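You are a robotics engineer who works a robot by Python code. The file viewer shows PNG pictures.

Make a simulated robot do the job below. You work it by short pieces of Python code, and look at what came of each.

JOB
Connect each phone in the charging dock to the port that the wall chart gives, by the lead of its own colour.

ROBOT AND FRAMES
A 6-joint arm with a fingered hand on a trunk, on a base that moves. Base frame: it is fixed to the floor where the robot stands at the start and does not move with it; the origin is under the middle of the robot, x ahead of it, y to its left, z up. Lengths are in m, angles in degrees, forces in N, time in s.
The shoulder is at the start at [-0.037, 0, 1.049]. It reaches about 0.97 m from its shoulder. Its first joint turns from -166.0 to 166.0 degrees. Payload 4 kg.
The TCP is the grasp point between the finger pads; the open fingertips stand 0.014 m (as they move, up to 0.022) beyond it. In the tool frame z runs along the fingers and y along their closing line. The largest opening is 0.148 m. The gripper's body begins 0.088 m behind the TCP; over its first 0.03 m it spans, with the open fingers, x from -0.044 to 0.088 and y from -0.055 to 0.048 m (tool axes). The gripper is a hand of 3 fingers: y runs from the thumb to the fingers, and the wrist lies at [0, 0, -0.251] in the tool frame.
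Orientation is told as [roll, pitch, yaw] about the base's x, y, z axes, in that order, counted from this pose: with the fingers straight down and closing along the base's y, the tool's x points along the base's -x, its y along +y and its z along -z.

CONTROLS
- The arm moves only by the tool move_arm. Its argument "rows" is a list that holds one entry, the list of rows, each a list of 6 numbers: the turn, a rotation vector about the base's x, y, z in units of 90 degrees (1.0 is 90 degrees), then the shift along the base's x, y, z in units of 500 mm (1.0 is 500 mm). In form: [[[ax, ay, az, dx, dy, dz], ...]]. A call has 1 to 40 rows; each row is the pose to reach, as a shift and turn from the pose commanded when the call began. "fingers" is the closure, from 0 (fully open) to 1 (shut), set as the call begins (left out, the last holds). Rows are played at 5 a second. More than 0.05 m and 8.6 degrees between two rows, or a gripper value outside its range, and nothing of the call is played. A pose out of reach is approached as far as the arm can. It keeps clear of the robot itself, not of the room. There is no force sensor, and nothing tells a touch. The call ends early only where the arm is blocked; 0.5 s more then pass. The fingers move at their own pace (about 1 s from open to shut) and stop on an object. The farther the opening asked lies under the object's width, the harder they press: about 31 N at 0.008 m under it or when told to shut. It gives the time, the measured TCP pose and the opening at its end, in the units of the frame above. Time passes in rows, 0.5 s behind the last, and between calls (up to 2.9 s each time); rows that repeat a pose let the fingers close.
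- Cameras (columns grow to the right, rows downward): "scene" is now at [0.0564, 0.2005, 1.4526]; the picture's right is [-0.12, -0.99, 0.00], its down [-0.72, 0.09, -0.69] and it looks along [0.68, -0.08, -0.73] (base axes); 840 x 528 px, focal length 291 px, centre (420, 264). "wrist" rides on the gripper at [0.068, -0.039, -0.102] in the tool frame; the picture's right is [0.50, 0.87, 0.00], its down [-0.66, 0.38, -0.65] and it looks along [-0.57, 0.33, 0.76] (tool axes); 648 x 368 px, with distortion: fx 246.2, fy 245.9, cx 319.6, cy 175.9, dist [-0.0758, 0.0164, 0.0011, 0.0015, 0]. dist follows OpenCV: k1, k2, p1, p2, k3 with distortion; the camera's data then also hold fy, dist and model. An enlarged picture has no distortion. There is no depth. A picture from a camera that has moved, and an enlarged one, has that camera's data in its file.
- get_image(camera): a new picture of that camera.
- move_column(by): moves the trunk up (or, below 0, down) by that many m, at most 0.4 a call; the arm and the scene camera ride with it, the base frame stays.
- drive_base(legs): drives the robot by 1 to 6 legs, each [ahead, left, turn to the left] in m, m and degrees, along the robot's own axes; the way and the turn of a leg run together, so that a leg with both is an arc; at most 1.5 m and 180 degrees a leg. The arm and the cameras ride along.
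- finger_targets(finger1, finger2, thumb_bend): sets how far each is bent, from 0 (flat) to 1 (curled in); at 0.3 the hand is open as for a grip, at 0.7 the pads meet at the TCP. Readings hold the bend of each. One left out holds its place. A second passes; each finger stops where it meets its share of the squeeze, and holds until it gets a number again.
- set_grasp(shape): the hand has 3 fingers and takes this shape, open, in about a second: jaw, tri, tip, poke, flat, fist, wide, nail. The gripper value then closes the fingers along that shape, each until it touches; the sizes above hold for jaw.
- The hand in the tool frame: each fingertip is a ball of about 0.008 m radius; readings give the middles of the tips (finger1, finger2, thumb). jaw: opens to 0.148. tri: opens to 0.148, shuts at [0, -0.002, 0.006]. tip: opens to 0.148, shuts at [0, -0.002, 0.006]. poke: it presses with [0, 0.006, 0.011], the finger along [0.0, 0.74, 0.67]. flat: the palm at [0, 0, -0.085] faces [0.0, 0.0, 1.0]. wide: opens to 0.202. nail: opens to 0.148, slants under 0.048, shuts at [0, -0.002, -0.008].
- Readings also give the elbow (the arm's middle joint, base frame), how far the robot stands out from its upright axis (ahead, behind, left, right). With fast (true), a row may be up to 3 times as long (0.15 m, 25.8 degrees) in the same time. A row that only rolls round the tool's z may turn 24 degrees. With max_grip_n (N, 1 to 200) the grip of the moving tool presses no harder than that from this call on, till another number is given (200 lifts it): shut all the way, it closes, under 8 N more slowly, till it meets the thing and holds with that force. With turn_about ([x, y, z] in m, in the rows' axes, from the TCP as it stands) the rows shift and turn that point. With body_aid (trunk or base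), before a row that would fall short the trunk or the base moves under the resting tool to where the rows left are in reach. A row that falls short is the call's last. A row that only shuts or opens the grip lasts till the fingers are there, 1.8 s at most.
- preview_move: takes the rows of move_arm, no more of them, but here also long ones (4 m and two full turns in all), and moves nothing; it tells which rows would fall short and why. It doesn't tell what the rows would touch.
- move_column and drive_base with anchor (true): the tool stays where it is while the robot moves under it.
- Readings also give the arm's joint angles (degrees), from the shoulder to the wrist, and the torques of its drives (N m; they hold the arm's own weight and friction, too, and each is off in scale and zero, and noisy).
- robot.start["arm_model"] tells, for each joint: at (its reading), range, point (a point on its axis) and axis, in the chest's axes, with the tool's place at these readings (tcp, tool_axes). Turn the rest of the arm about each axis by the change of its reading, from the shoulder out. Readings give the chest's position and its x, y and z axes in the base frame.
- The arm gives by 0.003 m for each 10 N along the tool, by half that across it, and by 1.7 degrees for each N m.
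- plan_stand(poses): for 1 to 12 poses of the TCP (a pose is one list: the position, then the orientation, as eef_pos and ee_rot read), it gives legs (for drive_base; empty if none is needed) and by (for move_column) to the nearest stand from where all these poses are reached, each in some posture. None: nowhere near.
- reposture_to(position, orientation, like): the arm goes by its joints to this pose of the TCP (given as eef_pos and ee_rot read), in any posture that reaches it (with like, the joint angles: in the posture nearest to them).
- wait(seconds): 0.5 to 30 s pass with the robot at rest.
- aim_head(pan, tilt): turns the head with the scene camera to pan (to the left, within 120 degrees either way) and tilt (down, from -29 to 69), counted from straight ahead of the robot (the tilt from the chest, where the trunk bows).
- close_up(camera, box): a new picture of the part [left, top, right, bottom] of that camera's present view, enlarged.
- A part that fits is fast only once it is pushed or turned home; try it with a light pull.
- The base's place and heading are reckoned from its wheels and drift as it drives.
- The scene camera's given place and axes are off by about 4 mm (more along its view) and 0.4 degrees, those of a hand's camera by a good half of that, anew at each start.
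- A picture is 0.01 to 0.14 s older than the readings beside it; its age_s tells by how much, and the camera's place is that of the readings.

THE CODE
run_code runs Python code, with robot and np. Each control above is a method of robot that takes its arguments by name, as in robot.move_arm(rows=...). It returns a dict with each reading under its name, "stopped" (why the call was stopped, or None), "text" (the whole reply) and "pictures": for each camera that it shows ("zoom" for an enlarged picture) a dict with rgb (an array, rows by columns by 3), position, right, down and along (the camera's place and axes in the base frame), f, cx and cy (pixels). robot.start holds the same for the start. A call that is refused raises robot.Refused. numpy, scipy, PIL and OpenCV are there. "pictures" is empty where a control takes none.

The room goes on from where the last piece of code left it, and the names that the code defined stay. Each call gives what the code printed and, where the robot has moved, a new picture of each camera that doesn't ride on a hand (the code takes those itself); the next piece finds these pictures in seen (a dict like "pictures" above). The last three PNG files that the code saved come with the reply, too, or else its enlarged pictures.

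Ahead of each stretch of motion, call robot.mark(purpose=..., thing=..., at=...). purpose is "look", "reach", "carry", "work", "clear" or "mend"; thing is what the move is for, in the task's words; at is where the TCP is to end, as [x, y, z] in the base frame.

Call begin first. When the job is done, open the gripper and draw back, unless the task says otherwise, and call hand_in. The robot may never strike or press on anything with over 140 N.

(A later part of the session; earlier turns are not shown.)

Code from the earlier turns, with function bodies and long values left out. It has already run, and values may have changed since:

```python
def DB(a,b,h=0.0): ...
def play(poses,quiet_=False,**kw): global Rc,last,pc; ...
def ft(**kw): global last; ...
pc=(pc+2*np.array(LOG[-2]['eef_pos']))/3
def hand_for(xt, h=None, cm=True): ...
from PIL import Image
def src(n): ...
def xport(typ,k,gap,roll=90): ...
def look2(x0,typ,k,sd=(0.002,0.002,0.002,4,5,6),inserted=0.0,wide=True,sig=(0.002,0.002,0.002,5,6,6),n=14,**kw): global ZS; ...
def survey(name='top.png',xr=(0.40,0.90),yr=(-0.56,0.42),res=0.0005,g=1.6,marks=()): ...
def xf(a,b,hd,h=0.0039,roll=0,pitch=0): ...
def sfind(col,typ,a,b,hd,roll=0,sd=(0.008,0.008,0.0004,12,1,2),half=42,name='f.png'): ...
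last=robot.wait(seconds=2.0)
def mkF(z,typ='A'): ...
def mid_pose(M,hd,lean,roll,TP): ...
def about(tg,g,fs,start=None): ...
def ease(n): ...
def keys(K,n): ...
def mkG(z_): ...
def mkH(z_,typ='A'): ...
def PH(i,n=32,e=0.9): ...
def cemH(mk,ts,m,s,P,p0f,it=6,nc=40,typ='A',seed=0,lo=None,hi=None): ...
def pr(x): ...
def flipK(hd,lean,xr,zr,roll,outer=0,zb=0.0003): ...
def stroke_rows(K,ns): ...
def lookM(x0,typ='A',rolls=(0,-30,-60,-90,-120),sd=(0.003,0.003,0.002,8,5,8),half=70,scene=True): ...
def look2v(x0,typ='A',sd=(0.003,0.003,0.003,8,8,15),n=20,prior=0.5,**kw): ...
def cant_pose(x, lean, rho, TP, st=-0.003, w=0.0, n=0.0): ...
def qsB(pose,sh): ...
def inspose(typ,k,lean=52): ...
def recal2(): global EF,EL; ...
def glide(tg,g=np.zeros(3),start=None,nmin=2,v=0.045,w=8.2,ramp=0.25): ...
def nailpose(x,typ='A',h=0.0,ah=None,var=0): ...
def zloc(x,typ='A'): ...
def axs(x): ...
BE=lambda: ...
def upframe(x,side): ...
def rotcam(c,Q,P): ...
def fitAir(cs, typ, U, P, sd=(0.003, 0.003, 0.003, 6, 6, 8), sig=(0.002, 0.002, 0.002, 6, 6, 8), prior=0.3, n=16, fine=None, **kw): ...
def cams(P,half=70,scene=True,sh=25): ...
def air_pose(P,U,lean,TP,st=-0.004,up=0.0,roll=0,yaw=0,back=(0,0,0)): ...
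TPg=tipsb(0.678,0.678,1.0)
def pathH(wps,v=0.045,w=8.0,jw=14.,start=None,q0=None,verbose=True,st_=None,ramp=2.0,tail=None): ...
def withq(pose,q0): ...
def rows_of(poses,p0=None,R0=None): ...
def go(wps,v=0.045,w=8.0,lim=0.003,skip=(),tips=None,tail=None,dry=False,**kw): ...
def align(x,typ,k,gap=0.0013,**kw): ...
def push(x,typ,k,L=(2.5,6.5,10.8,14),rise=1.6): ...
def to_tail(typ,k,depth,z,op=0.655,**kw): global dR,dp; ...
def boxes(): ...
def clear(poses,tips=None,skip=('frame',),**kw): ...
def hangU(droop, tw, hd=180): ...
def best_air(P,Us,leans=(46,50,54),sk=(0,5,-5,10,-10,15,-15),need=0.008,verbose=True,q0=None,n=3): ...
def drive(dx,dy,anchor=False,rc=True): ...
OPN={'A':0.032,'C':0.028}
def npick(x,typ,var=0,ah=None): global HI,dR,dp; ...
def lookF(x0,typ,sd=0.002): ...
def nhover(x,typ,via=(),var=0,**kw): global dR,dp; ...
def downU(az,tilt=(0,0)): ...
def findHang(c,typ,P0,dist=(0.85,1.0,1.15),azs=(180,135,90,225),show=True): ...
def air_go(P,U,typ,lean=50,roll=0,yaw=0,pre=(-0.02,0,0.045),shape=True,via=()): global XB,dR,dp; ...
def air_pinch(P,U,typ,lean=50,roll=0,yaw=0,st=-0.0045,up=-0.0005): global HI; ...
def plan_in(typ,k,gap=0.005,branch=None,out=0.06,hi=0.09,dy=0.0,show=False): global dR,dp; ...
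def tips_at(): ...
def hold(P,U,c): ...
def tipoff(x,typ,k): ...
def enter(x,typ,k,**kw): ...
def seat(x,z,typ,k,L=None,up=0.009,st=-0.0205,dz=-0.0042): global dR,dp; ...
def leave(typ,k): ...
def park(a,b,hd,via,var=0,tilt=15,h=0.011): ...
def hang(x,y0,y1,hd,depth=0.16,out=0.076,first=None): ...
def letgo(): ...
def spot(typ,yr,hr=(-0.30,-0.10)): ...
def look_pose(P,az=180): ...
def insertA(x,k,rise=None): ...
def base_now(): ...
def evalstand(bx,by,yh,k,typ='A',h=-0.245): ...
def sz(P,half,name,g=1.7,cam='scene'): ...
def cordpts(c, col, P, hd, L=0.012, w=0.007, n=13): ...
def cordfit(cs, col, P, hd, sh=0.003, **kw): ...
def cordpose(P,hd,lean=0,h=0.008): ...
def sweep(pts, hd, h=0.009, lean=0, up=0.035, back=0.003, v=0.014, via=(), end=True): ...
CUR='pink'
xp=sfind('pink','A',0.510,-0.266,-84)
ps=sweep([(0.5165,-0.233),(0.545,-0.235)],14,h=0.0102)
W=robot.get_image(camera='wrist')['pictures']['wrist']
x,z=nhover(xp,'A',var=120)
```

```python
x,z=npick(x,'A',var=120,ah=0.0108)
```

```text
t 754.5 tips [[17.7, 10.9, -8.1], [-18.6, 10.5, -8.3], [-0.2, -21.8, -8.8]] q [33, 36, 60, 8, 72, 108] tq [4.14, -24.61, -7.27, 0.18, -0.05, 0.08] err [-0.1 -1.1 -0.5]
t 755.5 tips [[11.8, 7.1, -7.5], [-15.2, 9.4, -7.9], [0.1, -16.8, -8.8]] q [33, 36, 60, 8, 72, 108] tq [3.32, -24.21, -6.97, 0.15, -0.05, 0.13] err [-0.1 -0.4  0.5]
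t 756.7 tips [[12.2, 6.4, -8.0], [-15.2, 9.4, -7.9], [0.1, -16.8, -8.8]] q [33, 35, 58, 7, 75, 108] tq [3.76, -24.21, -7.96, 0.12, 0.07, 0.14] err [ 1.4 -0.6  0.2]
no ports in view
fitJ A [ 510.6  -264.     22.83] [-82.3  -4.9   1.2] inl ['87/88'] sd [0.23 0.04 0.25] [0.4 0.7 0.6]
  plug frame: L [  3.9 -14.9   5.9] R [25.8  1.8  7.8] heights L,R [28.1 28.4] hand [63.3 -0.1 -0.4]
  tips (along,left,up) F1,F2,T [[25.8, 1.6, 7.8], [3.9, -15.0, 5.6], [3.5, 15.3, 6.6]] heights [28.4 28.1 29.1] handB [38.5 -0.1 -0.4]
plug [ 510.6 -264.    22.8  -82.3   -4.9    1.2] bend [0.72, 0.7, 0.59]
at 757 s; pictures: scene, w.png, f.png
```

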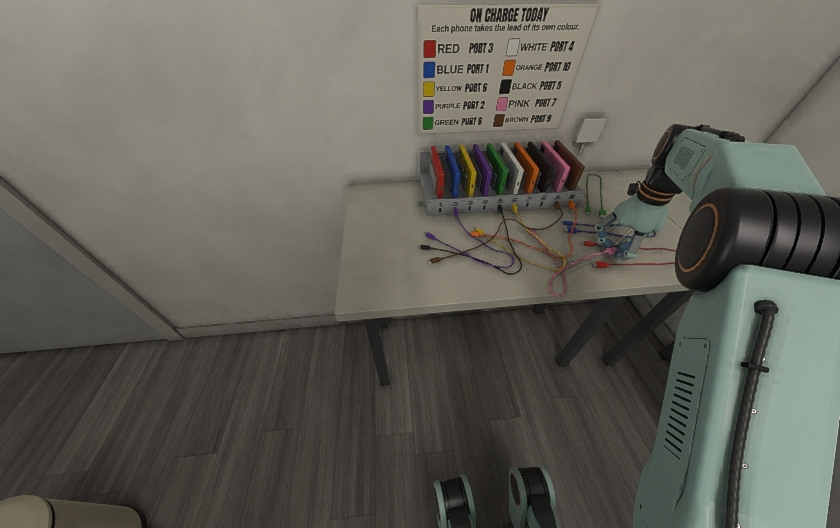

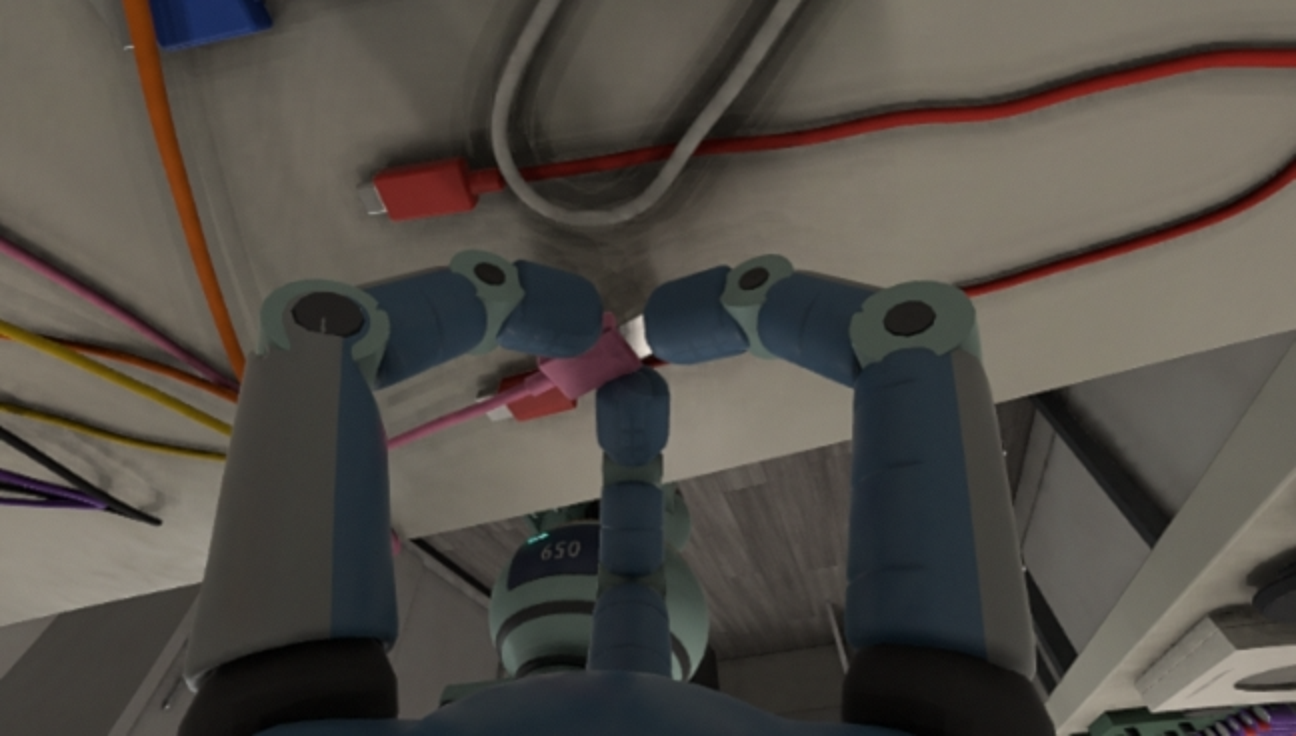

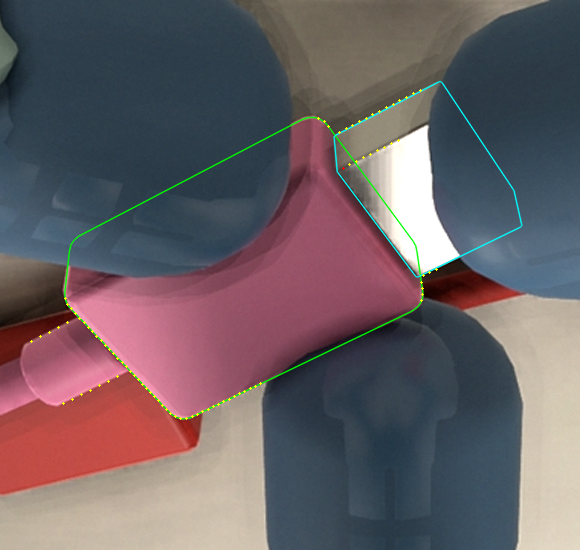

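```python
dp,dR=np.array([0,0,0.001]),np.eye(3);pit=x[4]
w=[hand_for(xf(0.515,-0.245,-76,0.085,0,pit+5)),hand_for(xf(0.585,-0.195,-45,0.125,0,pit+18)),hand_for(xf(0.625,-0.09,0,0.135,0,pit+26)),hand_for(xf(0.55,0.0,52,0.185,0,pit+20)),hand_for(xf(0.455,0.035,90,0.168,0,pit+12))]
ps=go(w,v=0.032,w=7,dry=True,tips=np.array(last['fingertips']))
robot.mark(purpose='carry',thing='pink lead, dock plug (open the bend before hanging it)',at=w[-1][0].tolist())
play(ps)
im=survey('top.png',xr=(0.30,0.80),yr=(-0.35,0.2),res=0.0005)
W=robot.get_image(camera='wrist')['pictures']['wrist'];Image.fromarray(np.clip(W['rgb']*1.5,0,255).astype(np.uint8)).resize((1296,736),Image.BICUBIC).save('w.png')
```

```text
rows 29 way [[33, 35, 57, 7, 76, 108], [30, 30, 56, 2, 79, 106], [21, 27, 55, -4, 69, 86], [15, 20, 66, 10, 55, 42], [13, 14, 66, 21, 77, -8], [8, 4, 83, 14, 80, -40]] J2min 4 J3 54 83 |J5|min 55
clearance all > 12 mm
t 763.2 tips [[11.8, 6.1, -8.7], [-14.2, 9.2, -8.4], [0.1, -16.8, -8.8]] q [8, 4, 83, 14, 80, -40] tq [1.06, -16.56, -7.56, 0.3, 0.0, 0.12] err [-0.2  0.8 -0.3]
at 763 s; pictures: scene, top.png, w.png
```

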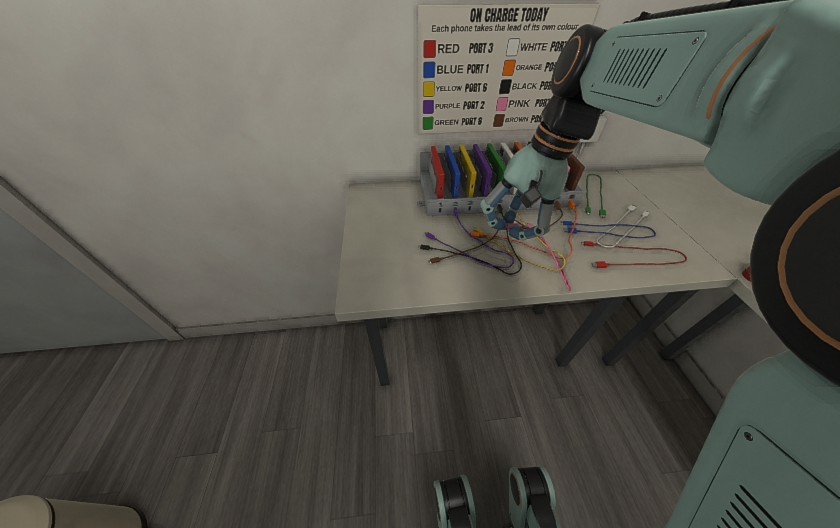

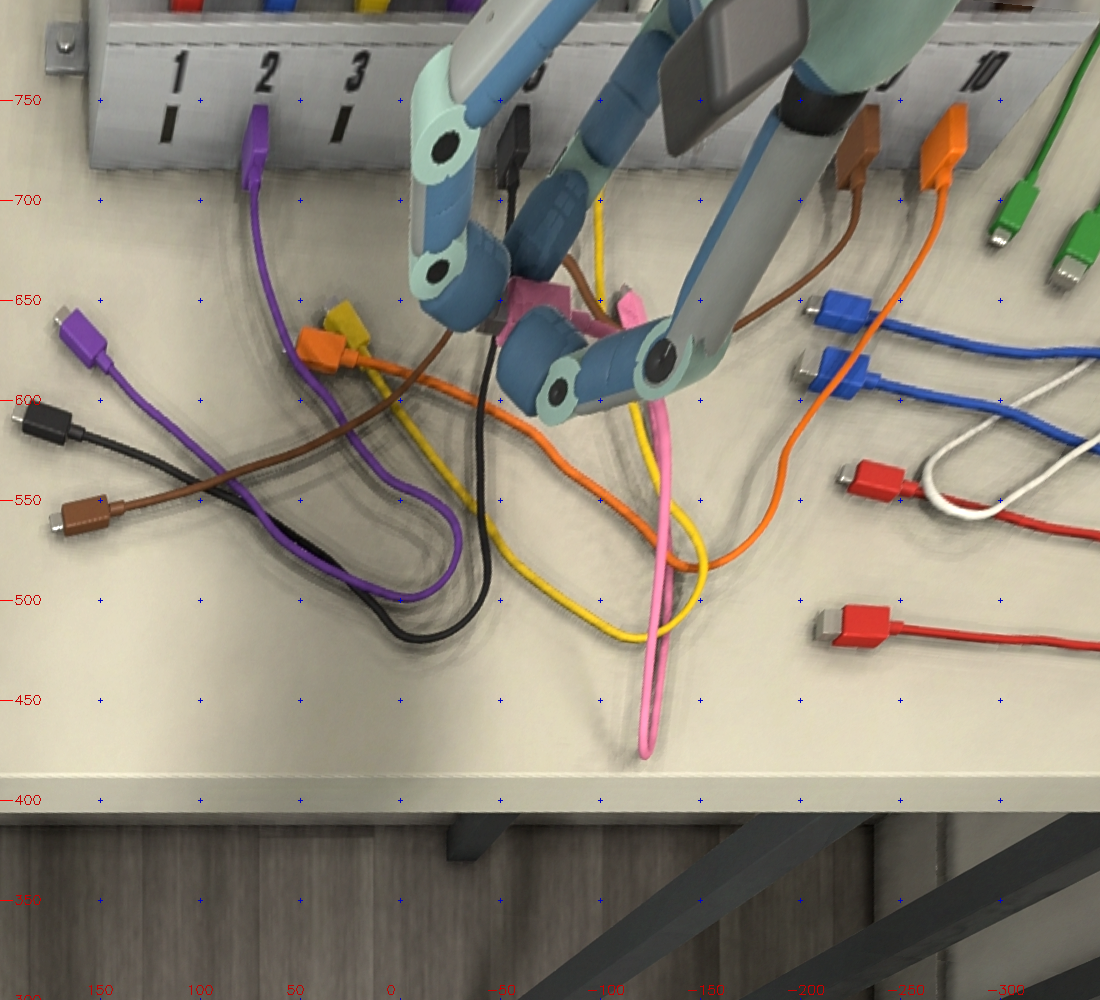

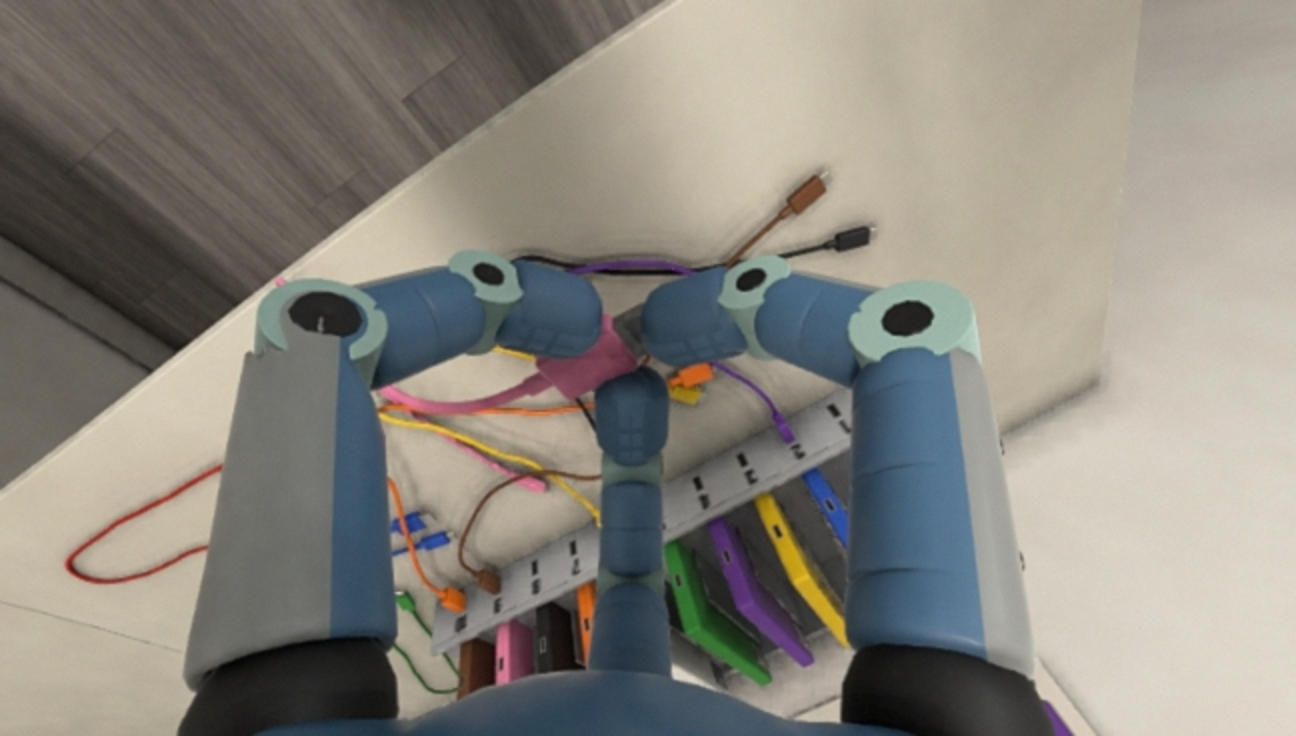

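```python
def lower(yk,pit,sg=1,hd0=98):
    w=[hand_for(xf(0.378,yk+sg*0.185,sg*hd0,0.075,0,pit+6)),hand_for(xf(0.342,yk+sg*0.18,sg*(hd0+8),-0.04,0,pit)),hand_for(xf(0.338,yk+sg*0.125,sg*(hd0+14),-0.13,0,pit)),hand_for(xf(0.338,yk+sg*0.067,sg*(hd0+20),-0.168,0,pit))]
    ps=go(w,v=0.03,w=6.5,dry=True,tips=np.array(last['fingertips']),lim=0.006)
    robot.mark(purpose='carry',thing='%s lead, plug (hang it over the edge to grip it by its faces)'%CUR,at=w[-1][0].tolist());play(ps)
def both(xr=(0.30,0.80),yr=(-0.35,0.2),res=0.0005):
    survey('top.png',xr=xr,yr=yr,res=res)
    W=robot.get_image(camera='wrist')['pictures']['wrist'];Image.fromarray(np.clip(W['rgb']*1.5,0,255).astype(np.uint8)).resize((1296,736),Image.BICUBIC).save('w.png')
lower(-0.122,pit);both()
```

```text
rows 17 way [[8, 4, 83, 14, 80, -40], [0, -4, 109, 7, 61, -42], [-3, 0, 126, 0, 39, -43], [6, 12, 130, 5, 24, -63], [15, 19, 128, 13, 20, -85]] J2min -4 J3 83 130 |J5|min 20
clearance {'table': (11.3, 'F2p', 9)}
t 766.9 tips [[10.6, 4.4, -9.0], [-14.2, 9.2, -8.4], [0.1, -16.8, -8.8]] q [15, 19, 128, 14, 20, -86] tq [1.33, -16.93, -3.21, 0.05, -0.01, 0.11] err [ 0.3 -0.1  0.6]
at 771 s; pictures: scene, top.png, w.png
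```

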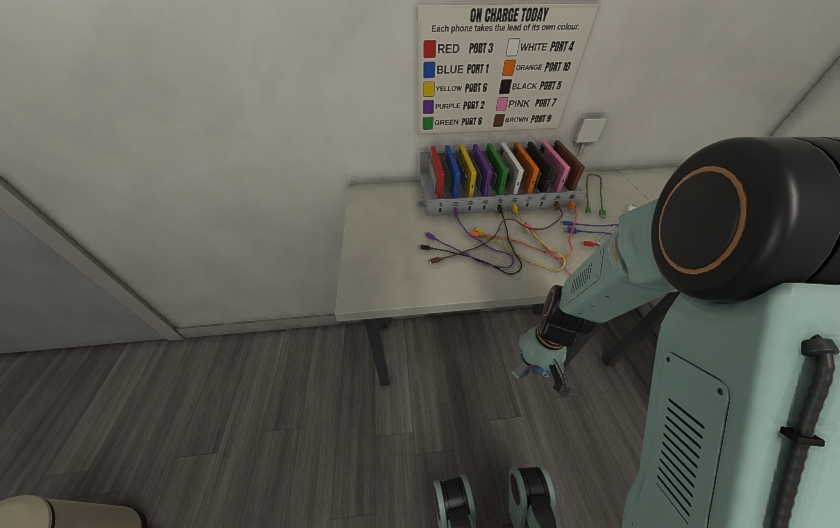

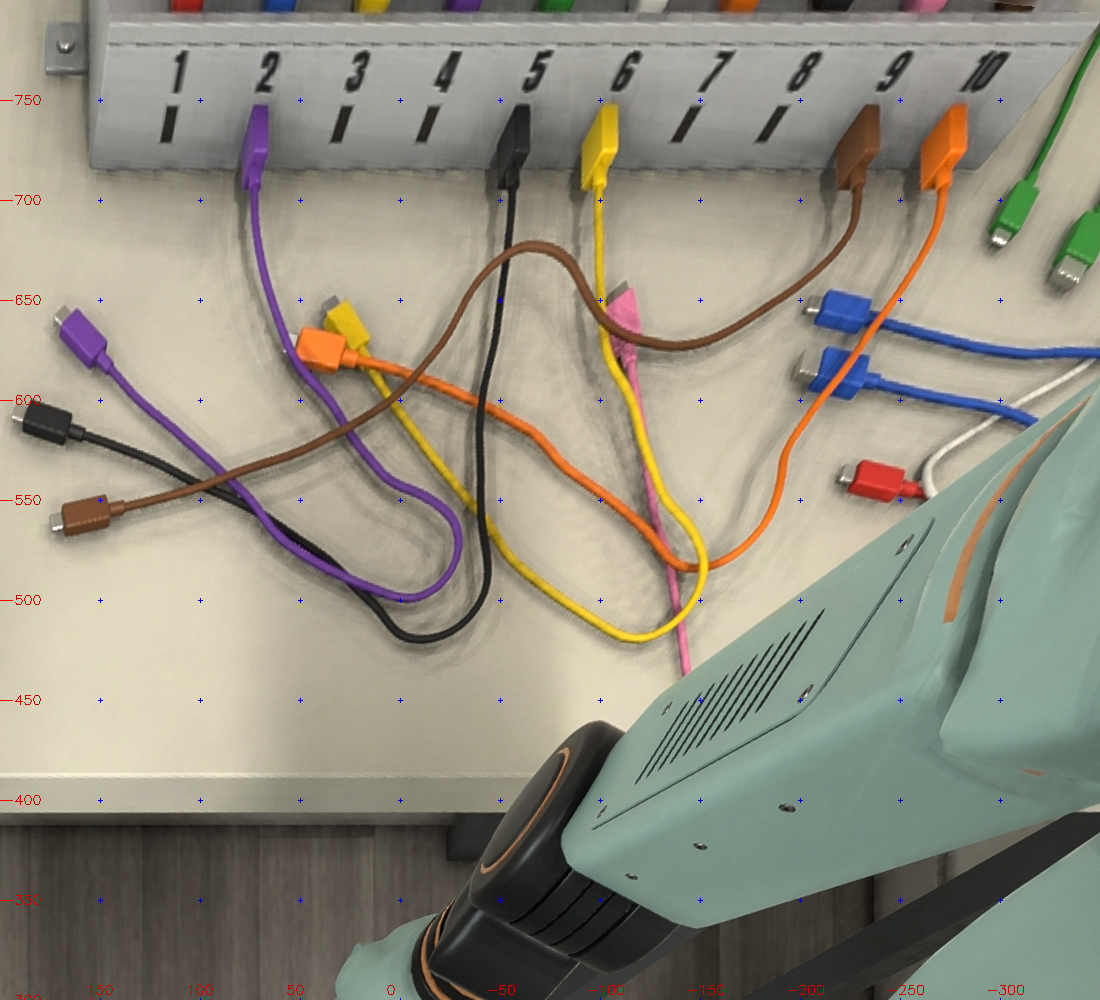

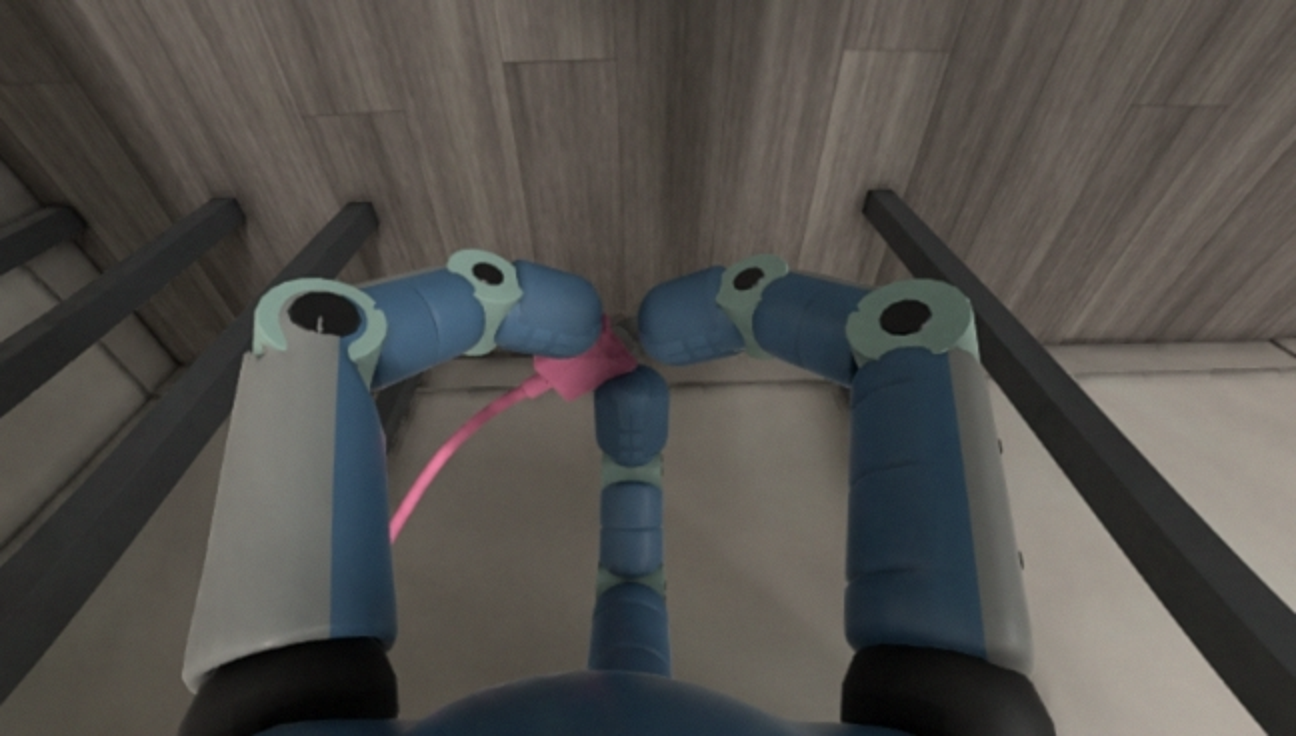

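```python
robot.mark(purpose='clear',thing='pink lead, let the plug hang',at=pc.tolist())
letgo()
```

```text
t 772.2 tips [[29.3, 15.7, -7.7], [-28.0, 16.3, -6.4], [0.0, -33.1, -6.3]] q [15, 19, 128, 14, 20, -86] tq [1.92, -16.35, -3.28, 0.1, 0.02, 0.16] err [-0.   0.1  0.7]
at 773 s; pictures: scene
```

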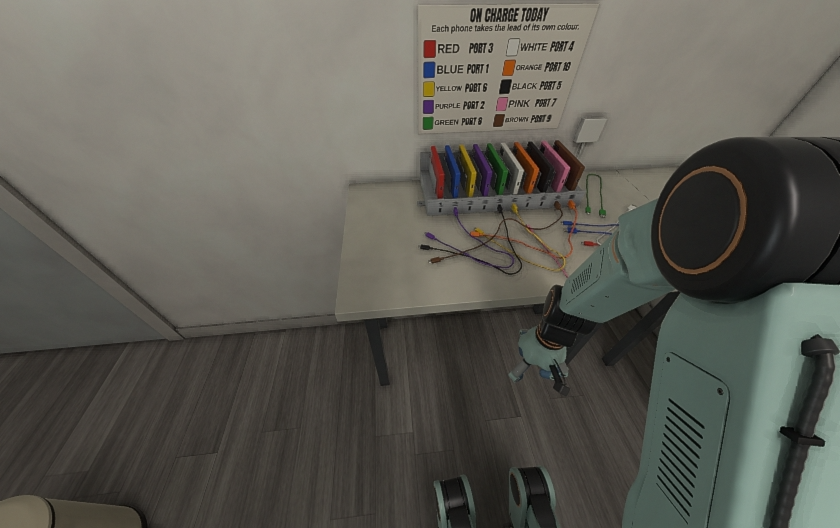

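```python
both();Pd,Ud=spot('A',(-0.22,-0.08),hr=(-0.28,-0.2))
```

```text
no ports in view
blob 227 194 7.5136 [ 415. -129. -234.]
124 167 193 [ 421.4 -131.2 -236.6] nose [-0.02  0.01 -1.  ] up [-1.   -0.01  0.02]
123 166 192 [ 421.5 -131.3 -236.7] nose [-0.02  0.01 -1.  ] up [-1.   -0.02  0.02]
123 165 192 [ 421.6 -131.3 -236.7] nose [-0.02  0.01 -1.  ] up [-1.   -0.02  0.02]
123 166 192 [ 421.6 -131.3 -236.8] nose [-0.02  0.01 -1.  ] up [-1.   -0.02  0.02]
at 776 s; pictures: top.png, w.png, f.png
```

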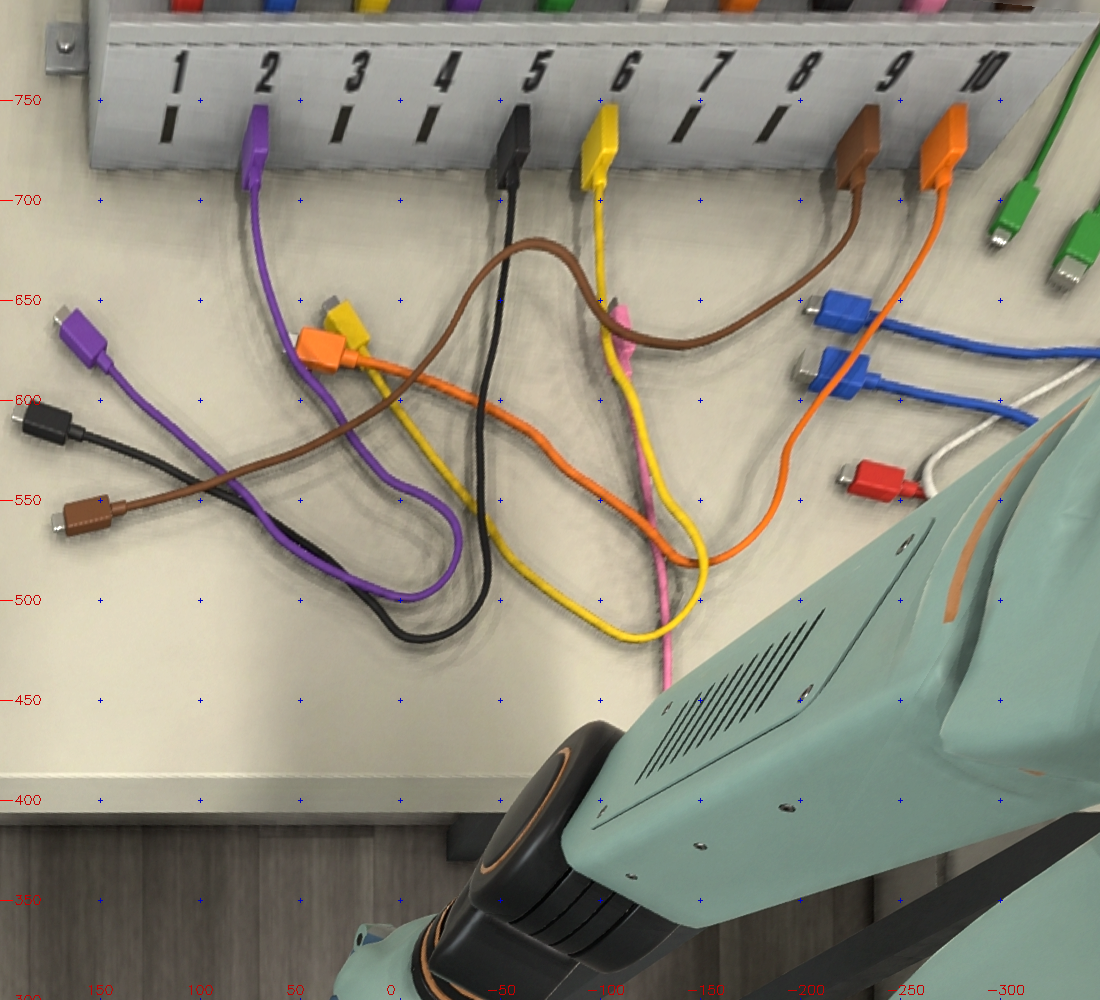

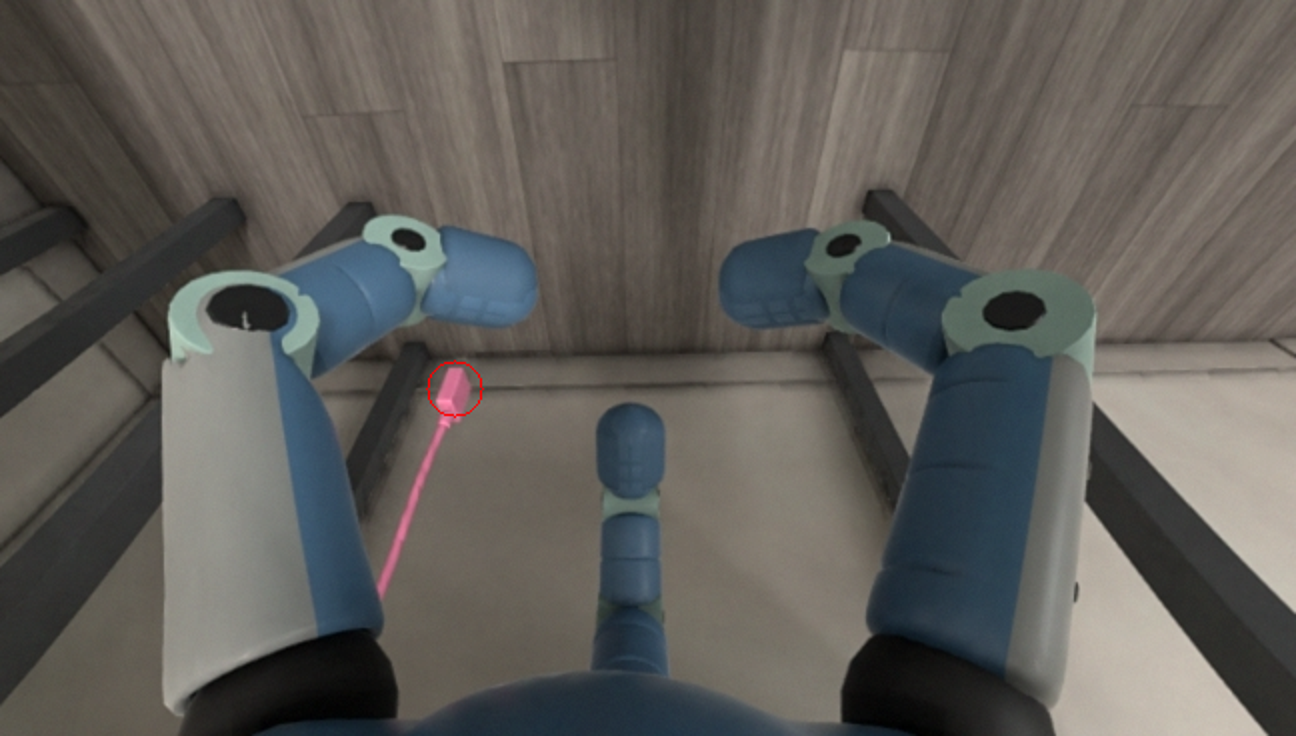

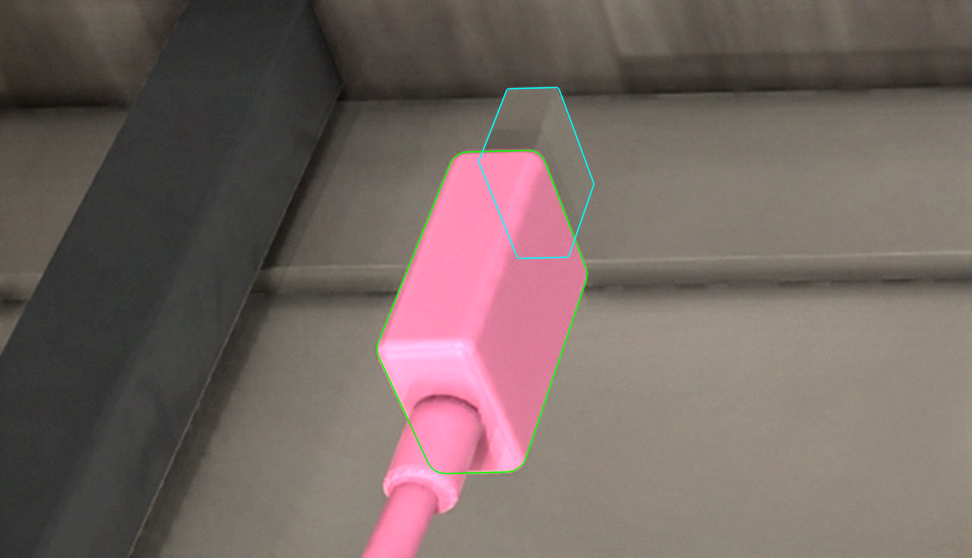

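```python
robot.mark(purpose='reach',thing='pink lead, hanging plug',at=Pd.tolist())
ft(finger1=0.62,finger2=0.62,thumb_bend=1.0)
Pd,Ud=air_go(Pd,Ud,'A',shape=False,pre=(-0.018,0,0.022),via=[air_pose(Pd,Ud,50,TPg,back=(-0.05,0,0.055))])
```

```text
t 777.6 bend [0.63, 0.62, 0.59] tips [[23.7, 13.9, -3.5], [-23.7, 14.7, -4.3], [0.4, -18.9, -7.8]] 
rows 14 way [[15, 19, 128, 13, 20, -85], [36, 28, 140, -43, -44, 10], [32, 34, 134, -39, -43, 10], [30, 38, 130, -37, -42, 10]] J2min 16 J3 128 146 |J5|min 1
clearance all > 12 mm
t 780.9 tips [[20.0, 11.0, 6.0], [-19.7, 11.3, 5.8], [0.1, 27.5, -38.0]] q [30, 38, 130, -37, -43, 10] tq [2.33, -19.5, -1.47, 0.1, -0.44, 0.15] err [ 1.3  1.4 -0.1]
no ports in view
fitJ A [ 422.11 -130.21 -239.16] [-24.2  -0.6  89.2] inl ['205/207'] sd [0.13 0.14 0.2 ] [0.2 0.3 0.3]
  plug frame: L [ -7.4  -1.7 -16.1] R [-7.6 -1.9 23.6] heights L,R [-241.  -240.6] hand [-0.1 49.8 -0.4]
air [ 424.  -132.4 -236.9] nose [-0.01 -0.   -1.  ] up [-1.   -0.03  0.01] tips [[-7.6, -23.6, -1.9], [-7.4, 16.1, -1.7], [-51.7, -3.2, 13.7]] hand [-0.8 50.3  0.5]
at 781 s; pictures: scene, w.png, f.png
```

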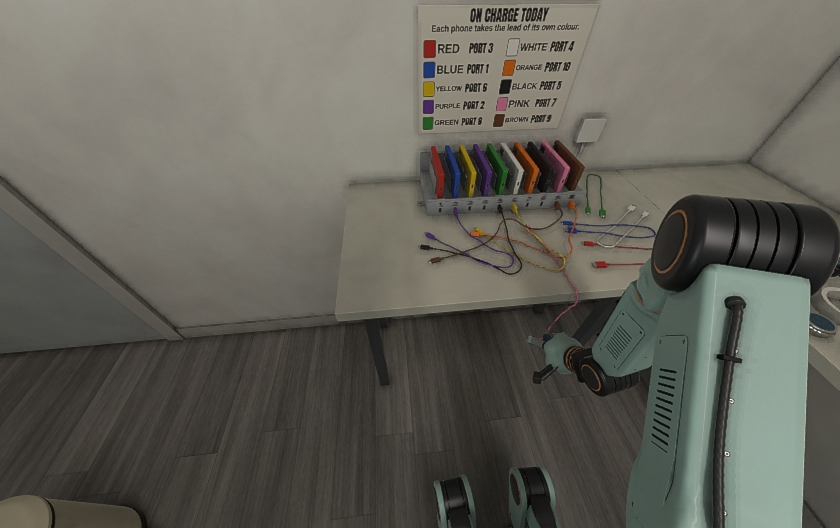

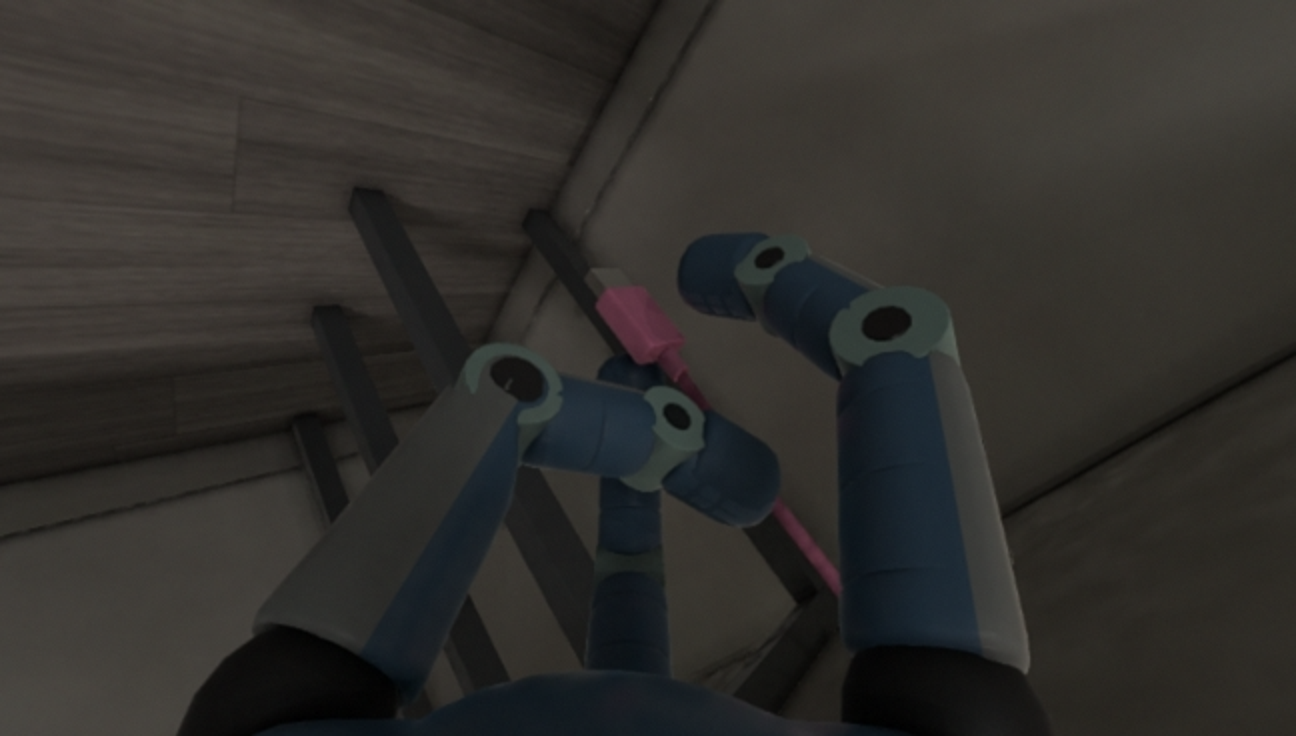

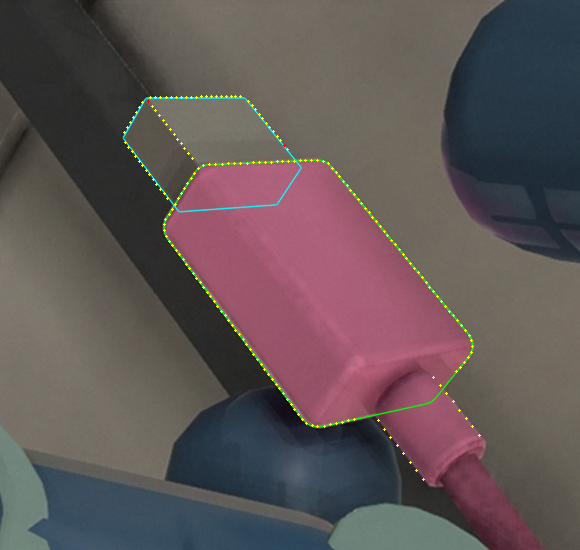

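```python
Pd,Ud=air_pinch(Pd,Ud,'A',lean=51,st=-0.0045,up=0.001);print(tips_at())
assert abs(tips_at()[2])<3.2
ps=plan_in('A',7,show=True)
```

```text
t 781.7 tips [[20.0, 11.0, 6.0], [-19.7, 11.3, 5.8], [0.1, 27.5, -38.0]] q [30, 38, 130, -37, -41, 10] tq [3.25, -19.41, -1.14, 0.22, -0.4, 0.11] err [ 0.4 -0.8  0. ]
t 782.9 bend [0.68, 0.68, 1.0] tips [[11.5, 5.0, 7.3], [-10.2, 5.0, 6.5], [0.1, 27.5, -38.0]] 
no ports in view
fitJ A [ 425.83 -131.73 -235.84] [-24.5   0.1  90.3] inl ['130/138'] sd [0.19 0.19 0.26] [0.2 0.4 0.5]
  plug frame: L [-4.2  0.3 -9.8] R [-3.7 -0.3 11.9] heights L,R [-235.5 -236.2] hand [ 0.1 51.4  0.6]
air [ 423.  -133.8 -238.2] nose [-0.01 -0.01 -1.  ] up [-1.   -0.02  0.01] tips [[-3.7, -11.9, -0.3], [-4.2, 9.8, 0.3], [-53.1, -0.2, 10.5]] hand [-0.3 51.3  0.3]
ray fix -0.4; tips at [-3.8 -0.8 -0.3]
[-3.7969 -0.8    -0.3436]
branch [20, 26, 87, -98, -18, -89] vert False rows 27 clear 5.2 J3max 149 ok False
branch [20, 26, 87, -98, -18, -89] vert True rows 34 clear 5.2 J3max 133 ok True
branch [20, 26, 87, 82, 18, 91] vert False rows 29 clear 5.2 J3max 141 ok True
branch [20, 26, 87, 82, 18, 91] vert True rows 36 clear 5.2 J3max 133 ok True
[ 412. -135. -228.] [-0.02 -0.01 -1.  ] [ 29.  36. 130. -35. -40.  10.]
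[ 392. -132. -205.] [-0.08  0.01 -1.  ] [ 25.  30. 135. -18. -33.  10.]
[ 372. -130. -177.] [-0.1   0.07 -0.99] [ 21.  23. 139.   1. -26.  11.]
[ 360. -128. -147.] [-0.05  0.17 -0.98] [ 19.  16. 140.  17. -19.  13.]
[ 357. -126. -116.] [ 0.07  0.27 -0.96] [ 18.  10. 140.  31. -13.  15.]
[ 356. -125.  -80.] [ 0.23  0.34 -0.91] [ 19.   4. 140.  42.  -8.  18.]
[ 355. -125.  -43.] [ 0.41  0.38 -0.83] [ 21.  -2. 140.  53.  -3.  21.]
[ 356. -125.   -6.] [ 0.59  0.39 -0.71] [ 24.  -8. 141.  62.   2.  25.]
[ 365. -126.   29.] [ 0.75  0.35 -0.56] [ 26. -12. 140.  71.   7.  31.]
[ 406. -127.   71.] [ 0.88  0.31 -0.37] [ 27. -12. 134.  78.  11.  38.]
[ 468. -128.   98.] [ 0.95  0.25 -0.19] [ 27.  -7. 126.  84.  15.  48.]
[ 529. -130.   90.] [ 0.98  0.16 -0.08] [ 25.   2. 116.  87.  18.  61.]
[ 606. -132.   62.] [ 1.    0.05 -0.02] [ 23.  14. 103.  88.  19.  77.]
[ 669. -133.   37.] [ 1. -0.  0.] [21. 23. 92. 85. 19. 87.]
[ 689. -133.   27.] [1. 0. 0.] [20. 26. 87. 82. 18. 91.]
at 783 s; pictures: scene, w.png, f.png
```

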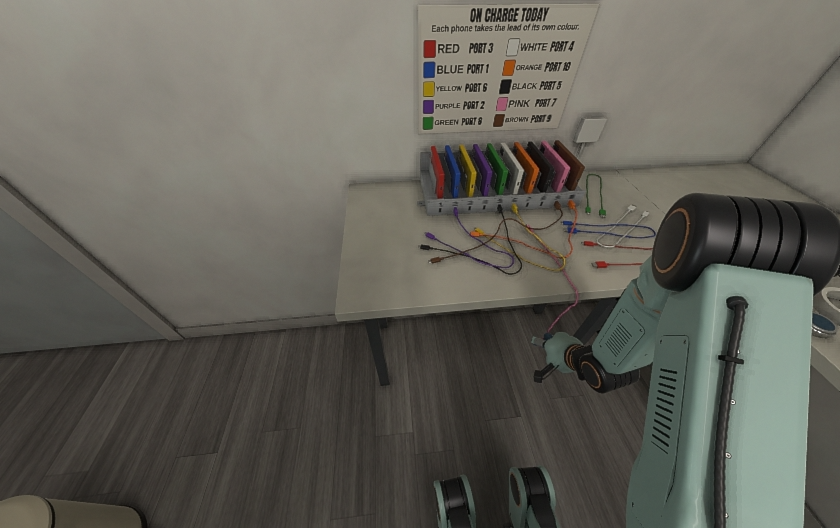

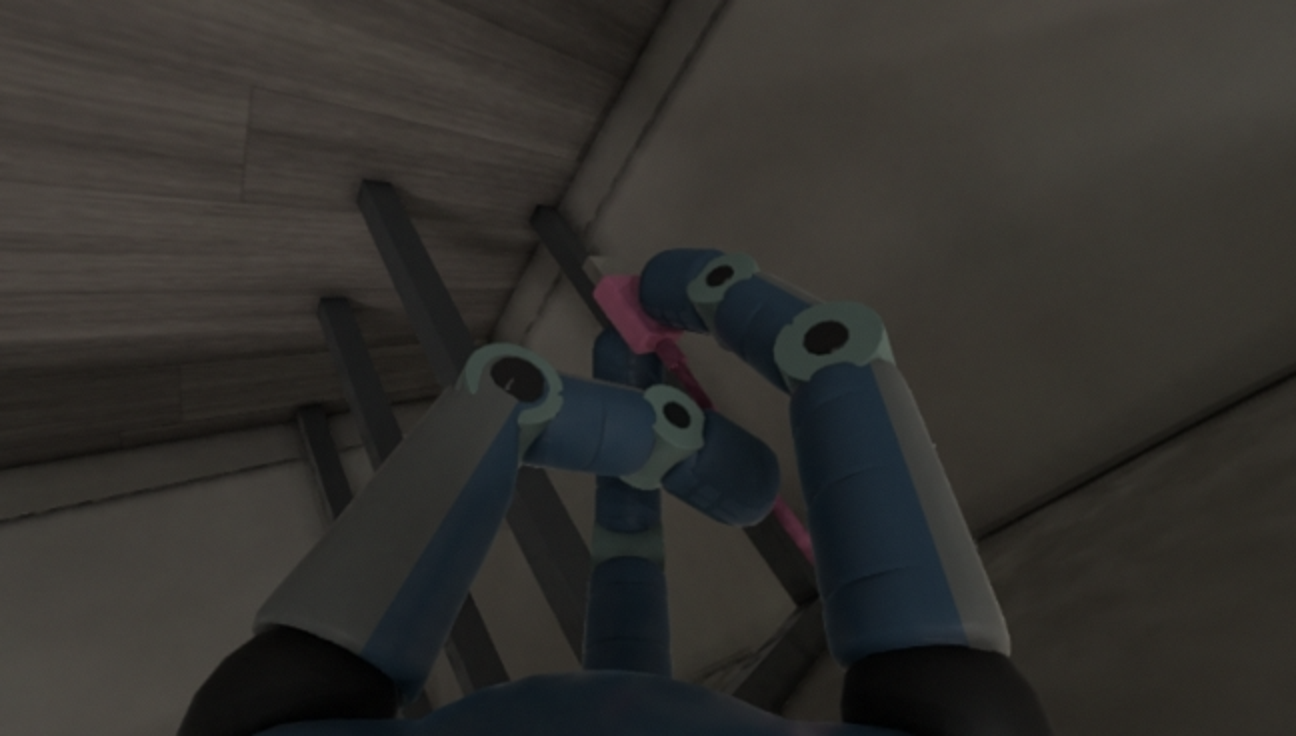

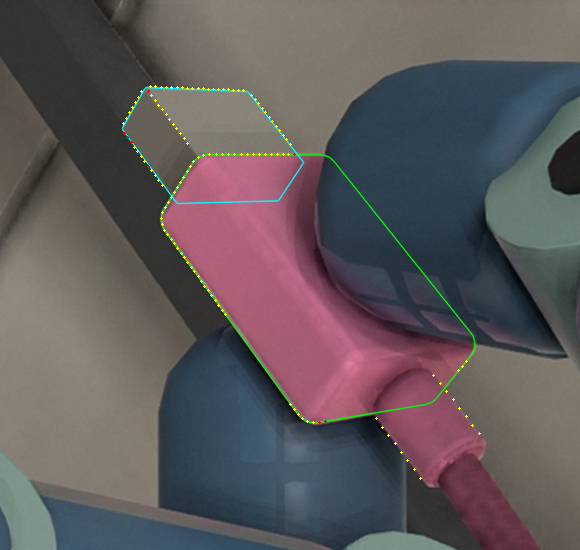

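```python
ps=plan_in('A',7,dy=-0.10,branch=1)
robot.mark(purpose='carry',thing='pink lead, dock plug to port 7',at=ps[-1][0].tolist())
play(ps);x,z=look2(xport('A',7,0.005),'A',7)
```

```text
branch [20, 26, 87, 82, 18, 91] vert False rows 30 clear 5.2 J3max 137 ok True
branch [20, 26, 87, 82, 18, 91] vert True rows 36 clear 5.2 J3max 132 ok True
t 789.4 tips [[9.7, 5.2, 6.0], [-9.5, 3.9, 5.9], [-0.1, 27.1, -39.0]] q [20, 27, 87, 83, 18, 90] tq [2.19, -23.4, -7.42, 0.47, -0.05, 0.08] err [-0.8 -0.3 -1.7]
   tieE n 28 (11 horiz) score 0.41 shift [0.05 0.01]
fitJ A [ 695.86 -131.1    17.13] [-0.5  1.  90.1] inl ['119/122', '56/67'] sd [0.04 0.07 0.07] [0.2 0.3 0.5]
  plug frame: L [-4.6  1.3 -8.6] R [-5.3  0.  10.6] heights L,R [18.3 17.1] hand [24.5 51.4  0.6]
  tip rel port: ahead -4.22 left 1.70 up 0.98 | yaw -0.5 pitch 1.0 roll 90.1
at 790 s; pictures: scene, w.png, f.png
```

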